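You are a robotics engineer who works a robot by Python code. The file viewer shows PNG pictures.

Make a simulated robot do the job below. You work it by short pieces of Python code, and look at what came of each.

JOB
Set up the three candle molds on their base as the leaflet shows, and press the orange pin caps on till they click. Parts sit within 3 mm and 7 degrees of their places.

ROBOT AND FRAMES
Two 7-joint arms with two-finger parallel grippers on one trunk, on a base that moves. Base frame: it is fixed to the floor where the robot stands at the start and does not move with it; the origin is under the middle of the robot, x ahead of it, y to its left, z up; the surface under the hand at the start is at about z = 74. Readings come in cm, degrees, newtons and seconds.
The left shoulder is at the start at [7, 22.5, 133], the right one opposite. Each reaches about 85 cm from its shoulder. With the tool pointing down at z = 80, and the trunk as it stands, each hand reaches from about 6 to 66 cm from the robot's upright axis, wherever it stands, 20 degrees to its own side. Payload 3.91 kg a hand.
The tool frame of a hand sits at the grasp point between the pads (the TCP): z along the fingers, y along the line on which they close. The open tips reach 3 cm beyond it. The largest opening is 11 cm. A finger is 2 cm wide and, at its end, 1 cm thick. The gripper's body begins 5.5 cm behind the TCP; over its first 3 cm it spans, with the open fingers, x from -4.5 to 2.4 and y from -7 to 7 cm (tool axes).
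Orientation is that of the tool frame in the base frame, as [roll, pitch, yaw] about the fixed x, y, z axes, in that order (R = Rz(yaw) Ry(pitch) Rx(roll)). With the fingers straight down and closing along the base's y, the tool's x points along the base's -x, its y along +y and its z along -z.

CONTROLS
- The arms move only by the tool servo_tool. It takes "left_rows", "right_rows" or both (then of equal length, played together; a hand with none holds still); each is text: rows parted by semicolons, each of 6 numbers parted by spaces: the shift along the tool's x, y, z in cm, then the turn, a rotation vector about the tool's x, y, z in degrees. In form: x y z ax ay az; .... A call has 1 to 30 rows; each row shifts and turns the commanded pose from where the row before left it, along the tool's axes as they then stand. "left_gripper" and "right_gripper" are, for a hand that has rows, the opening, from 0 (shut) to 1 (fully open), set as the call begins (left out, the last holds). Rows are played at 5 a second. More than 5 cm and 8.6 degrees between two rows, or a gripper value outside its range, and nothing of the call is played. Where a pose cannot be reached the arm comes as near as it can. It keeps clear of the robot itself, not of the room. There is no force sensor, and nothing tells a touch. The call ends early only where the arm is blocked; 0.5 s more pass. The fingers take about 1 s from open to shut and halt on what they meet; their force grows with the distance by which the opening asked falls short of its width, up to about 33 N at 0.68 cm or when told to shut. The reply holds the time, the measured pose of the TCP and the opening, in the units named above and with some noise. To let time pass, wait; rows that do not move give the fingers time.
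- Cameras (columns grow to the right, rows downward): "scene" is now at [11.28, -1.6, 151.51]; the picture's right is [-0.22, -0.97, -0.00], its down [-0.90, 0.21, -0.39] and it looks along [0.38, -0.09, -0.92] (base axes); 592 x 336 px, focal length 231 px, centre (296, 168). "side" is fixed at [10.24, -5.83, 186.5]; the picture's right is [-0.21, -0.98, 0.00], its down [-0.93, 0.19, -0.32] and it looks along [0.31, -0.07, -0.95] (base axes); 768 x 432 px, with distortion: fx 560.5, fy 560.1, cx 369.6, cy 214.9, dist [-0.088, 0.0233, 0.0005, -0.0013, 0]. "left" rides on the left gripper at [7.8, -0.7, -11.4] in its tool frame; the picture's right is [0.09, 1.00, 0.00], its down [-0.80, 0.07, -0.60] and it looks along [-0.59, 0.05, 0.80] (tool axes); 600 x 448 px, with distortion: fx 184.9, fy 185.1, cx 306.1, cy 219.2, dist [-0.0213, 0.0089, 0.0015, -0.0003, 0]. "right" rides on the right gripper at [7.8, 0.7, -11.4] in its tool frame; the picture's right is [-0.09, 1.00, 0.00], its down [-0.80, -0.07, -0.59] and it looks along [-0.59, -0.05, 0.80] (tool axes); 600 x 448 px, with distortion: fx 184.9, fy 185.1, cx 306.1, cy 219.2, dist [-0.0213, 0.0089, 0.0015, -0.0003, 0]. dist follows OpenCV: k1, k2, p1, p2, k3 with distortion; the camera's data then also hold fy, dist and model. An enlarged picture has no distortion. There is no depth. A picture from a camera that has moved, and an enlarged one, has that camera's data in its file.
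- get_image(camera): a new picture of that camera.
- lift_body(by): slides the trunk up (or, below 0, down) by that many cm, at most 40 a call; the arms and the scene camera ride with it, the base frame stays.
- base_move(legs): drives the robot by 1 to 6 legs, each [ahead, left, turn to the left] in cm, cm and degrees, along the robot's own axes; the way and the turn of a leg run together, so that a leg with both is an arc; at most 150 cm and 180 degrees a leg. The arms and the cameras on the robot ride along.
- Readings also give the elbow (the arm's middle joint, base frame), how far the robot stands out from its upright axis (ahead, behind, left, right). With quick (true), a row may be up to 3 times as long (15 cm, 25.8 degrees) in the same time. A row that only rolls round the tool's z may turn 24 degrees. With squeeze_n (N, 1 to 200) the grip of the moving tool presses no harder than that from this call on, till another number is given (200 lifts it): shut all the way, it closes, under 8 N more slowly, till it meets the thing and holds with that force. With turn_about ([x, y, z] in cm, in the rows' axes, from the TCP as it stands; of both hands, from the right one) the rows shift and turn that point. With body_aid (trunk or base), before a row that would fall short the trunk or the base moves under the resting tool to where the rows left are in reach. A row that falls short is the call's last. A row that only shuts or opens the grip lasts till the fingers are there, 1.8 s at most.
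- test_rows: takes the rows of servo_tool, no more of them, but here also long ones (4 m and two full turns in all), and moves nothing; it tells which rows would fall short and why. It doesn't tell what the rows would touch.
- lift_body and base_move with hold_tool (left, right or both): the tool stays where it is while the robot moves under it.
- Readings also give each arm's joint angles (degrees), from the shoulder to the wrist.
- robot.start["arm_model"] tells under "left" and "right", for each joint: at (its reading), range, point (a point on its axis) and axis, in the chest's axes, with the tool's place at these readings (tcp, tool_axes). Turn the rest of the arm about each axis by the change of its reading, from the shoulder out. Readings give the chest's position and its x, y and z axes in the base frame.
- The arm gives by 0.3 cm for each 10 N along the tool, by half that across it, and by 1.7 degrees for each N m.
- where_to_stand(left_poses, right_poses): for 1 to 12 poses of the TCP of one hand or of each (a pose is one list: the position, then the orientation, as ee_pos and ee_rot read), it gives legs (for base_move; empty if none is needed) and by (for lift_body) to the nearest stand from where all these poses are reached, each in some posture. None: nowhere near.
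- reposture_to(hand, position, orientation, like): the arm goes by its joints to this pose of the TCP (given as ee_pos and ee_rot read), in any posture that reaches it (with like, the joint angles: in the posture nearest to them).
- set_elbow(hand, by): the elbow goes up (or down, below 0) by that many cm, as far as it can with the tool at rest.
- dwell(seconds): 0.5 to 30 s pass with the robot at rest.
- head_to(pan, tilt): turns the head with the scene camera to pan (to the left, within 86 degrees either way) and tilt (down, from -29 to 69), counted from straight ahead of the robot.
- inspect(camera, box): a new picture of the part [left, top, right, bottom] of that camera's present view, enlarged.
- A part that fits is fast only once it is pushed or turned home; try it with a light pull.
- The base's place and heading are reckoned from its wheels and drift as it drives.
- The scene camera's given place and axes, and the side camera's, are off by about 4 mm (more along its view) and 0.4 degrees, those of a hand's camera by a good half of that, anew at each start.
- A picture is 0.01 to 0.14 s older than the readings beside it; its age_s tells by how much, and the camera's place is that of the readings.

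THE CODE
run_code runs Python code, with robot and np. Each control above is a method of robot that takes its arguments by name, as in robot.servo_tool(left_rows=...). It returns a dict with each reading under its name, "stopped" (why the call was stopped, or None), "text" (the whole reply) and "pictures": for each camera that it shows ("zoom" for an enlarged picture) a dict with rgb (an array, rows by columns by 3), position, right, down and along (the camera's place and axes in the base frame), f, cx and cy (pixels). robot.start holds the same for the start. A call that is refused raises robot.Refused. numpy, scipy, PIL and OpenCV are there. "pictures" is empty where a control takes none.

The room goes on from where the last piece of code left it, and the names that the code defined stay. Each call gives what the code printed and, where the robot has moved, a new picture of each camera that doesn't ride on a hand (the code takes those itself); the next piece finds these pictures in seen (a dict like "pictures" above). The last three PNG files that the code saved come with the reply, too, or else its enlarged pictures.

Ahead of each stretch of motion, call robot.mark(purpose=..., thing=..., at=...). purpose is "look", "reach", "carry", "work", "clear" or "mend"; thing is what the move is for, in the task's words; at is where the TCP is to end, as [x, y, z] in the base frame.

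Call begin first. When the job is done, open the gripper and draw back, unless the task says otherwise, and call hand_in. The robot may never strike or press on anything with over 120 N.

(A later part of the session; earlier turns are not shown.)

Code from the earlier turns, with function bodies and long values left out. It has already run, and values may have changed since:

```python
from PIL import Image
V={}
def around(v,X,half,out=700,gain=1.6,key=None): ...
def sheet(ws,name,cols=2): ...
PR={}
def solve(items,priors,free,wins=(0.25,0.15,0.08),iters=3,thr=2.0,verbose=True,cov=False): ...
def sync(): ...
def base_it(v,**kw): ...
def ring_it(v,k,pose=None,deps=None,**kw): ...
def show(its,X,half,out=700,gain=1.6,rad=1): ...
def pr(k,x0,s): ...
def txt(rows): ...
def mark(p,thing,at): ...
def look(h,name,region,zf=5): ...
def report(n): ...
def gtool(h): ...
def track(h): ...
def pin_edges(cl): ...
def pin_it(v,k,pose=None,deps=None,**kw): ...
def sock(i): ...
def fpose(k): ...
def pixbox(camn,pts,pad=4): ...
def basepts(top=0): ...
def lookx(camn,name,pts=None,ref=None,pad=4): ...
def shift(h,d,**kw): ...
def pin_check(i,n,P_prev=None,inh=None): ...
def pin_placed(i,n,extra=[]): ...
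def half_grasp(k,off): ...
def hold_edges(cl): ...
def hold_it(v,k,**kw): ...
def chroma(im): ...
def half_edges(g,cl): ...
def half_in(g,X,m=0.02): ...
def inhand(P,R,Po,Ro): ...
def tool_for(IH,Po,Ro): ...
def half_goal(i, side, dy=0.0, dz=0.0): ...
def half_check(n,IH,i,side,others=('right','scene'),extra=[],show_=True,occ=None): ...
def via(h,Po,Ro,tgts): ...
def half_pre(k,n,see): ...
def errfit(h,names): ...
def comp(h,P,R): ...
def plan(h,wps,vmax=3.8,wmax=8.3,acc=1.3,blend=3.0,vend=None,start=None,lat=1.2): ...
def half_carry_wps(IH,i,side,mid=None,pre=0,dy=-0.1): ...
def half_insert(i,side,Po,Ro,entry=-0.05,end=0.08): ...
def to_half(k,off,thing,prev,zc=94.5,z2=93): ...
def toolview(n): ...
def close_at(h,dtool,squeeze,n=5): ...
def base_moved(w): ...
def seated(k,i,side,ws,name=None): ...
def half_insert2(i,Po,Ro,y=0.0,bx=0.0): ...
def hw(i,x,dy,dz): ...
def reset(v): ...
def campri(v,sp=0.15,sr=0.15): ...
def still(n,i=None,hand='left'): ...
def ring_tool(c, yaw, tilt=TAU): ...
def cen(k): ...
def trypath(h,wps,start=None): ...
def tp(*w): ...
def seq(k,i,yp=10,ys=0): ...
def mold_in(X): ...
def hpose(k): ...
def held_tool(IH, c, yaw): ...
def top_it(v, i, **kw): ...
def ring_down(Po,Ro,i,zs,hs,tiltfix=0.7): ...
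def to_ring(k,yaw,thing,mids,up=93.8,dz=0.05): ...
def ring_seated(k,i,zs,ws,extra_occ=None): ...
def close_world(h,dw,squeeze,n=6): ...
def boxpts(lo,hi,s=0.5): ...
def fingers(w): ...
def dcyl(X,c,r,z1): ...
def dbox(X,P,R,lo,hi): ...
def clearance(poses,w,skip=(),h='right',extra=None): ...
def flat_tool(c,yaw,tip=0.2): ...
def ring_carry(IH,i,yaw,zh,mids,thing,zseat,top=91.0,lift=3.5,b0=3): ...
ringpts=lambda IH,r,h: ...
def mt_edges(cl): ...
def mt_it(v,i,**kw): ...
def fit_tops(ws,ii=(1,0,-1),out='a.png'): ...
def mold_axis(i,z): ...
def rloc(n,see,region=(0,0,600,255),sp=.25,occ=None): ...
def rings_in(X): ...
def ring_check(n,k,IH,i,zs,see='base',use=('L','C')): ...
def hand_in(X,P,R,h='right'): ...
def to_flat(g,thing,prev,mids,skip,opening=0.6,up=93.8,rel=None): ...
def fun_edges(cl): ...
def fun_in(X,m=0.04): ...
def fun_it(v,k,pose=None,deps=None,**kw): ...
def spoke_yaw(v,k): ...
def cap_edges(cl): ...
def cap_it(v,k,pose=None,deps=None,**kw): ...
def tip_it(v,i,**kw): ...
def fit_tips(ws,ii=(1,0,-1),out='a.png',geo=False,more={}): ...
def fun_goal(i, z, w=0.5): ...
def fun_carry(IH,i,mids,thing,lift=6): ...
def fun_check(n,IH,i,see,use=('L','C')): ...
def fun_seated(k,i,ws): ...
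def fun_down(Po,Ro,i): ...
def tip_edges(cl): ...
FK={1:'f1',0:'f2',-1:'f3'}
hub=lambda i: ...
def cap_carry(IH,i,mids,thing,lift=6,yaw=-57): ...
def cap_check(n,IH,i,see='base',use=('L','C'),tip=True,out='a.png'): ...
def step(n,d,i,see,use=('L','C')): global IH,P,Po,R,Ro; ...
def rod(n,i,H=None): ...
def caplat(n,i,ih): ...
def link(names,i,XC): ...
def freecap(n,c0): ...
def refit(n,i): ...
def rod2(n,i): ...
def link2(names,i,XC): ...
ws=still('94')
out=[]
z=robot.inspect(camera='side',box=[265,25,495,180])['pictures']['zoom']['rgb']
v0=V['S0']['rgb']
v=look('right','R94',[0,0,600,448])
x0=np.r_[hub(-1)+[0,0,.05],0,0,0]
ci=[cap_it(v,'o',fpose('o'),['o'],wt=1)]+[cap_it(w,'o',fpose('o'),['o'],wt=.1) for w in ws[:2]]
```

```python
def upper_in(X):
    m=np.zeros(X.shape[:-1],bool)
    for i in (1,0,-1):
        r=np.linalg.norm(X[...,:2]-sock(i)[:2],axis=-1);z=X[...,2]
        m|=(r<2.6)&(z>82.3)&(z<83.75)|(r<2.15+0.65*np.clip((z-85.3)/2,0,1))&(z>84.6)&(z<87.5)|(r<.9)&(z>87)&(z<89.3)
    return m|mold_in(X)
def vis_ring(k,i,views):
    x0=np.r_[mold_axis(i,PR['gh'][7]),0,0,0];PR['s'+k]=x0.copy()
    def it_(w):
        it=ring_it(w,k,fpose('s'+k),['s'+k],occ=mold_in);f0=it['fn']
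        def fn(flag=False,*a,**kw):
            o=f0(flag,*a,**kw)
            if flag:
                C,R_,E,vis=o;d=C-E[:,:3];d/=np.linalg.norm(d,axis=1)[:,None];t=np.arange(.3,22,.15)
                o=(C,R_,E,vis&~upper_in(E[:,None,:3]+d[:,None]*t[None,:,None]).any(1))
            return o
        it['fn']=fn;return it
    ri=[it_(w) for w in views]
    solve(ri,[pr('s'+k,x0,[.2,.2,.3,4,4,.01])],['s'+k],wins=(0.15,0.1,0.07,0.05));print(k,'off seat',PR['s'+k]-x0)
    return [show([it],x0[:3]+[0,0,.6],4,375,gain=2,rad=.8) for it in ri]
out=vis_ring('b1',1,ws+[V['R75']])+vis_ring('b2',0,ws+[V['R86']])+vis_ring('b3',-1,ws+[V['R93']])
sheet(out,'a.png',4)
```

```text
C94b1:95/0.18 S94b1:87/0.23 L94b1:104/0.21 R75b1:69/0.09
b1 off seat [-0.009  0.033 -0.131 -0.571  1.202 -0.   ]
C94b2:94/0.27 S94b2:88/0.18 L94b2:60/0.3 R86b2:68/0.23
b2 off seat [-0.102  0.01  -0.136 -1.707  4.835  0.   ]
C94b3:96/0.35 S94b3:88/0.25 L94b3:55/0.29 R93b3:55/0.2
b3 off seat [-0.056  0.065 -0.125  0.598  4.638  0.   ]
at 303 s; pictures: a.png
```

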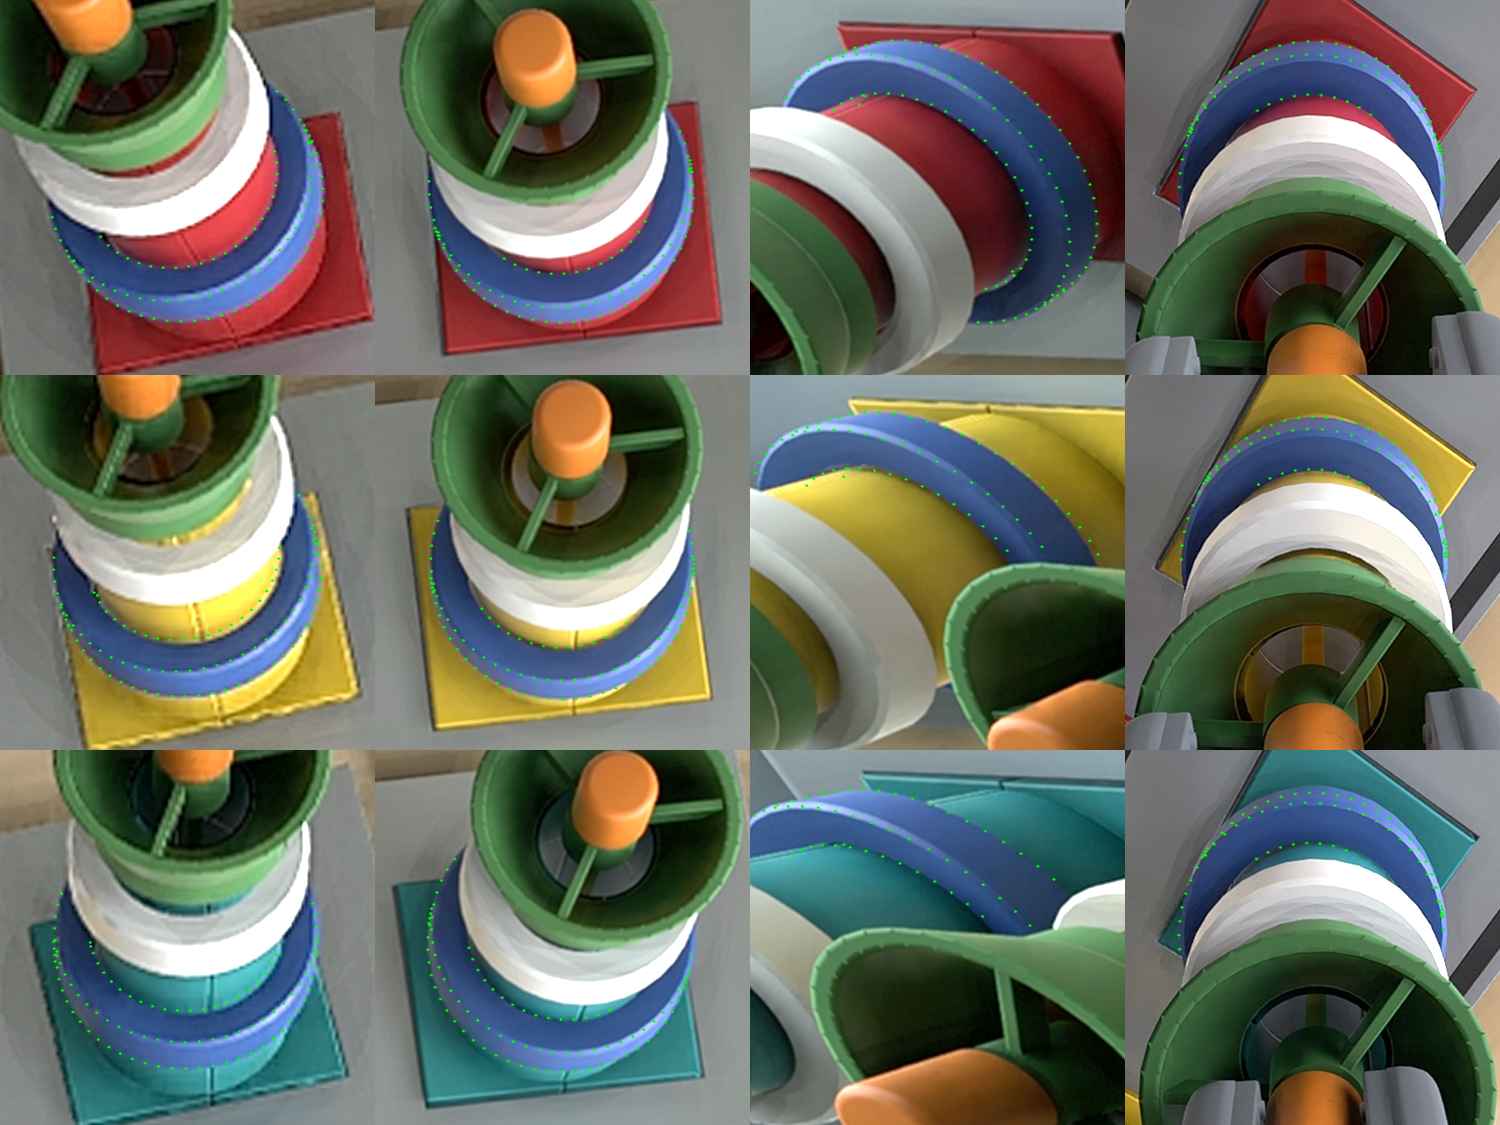

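Request:
hand_in()

```text
Handed in.
```

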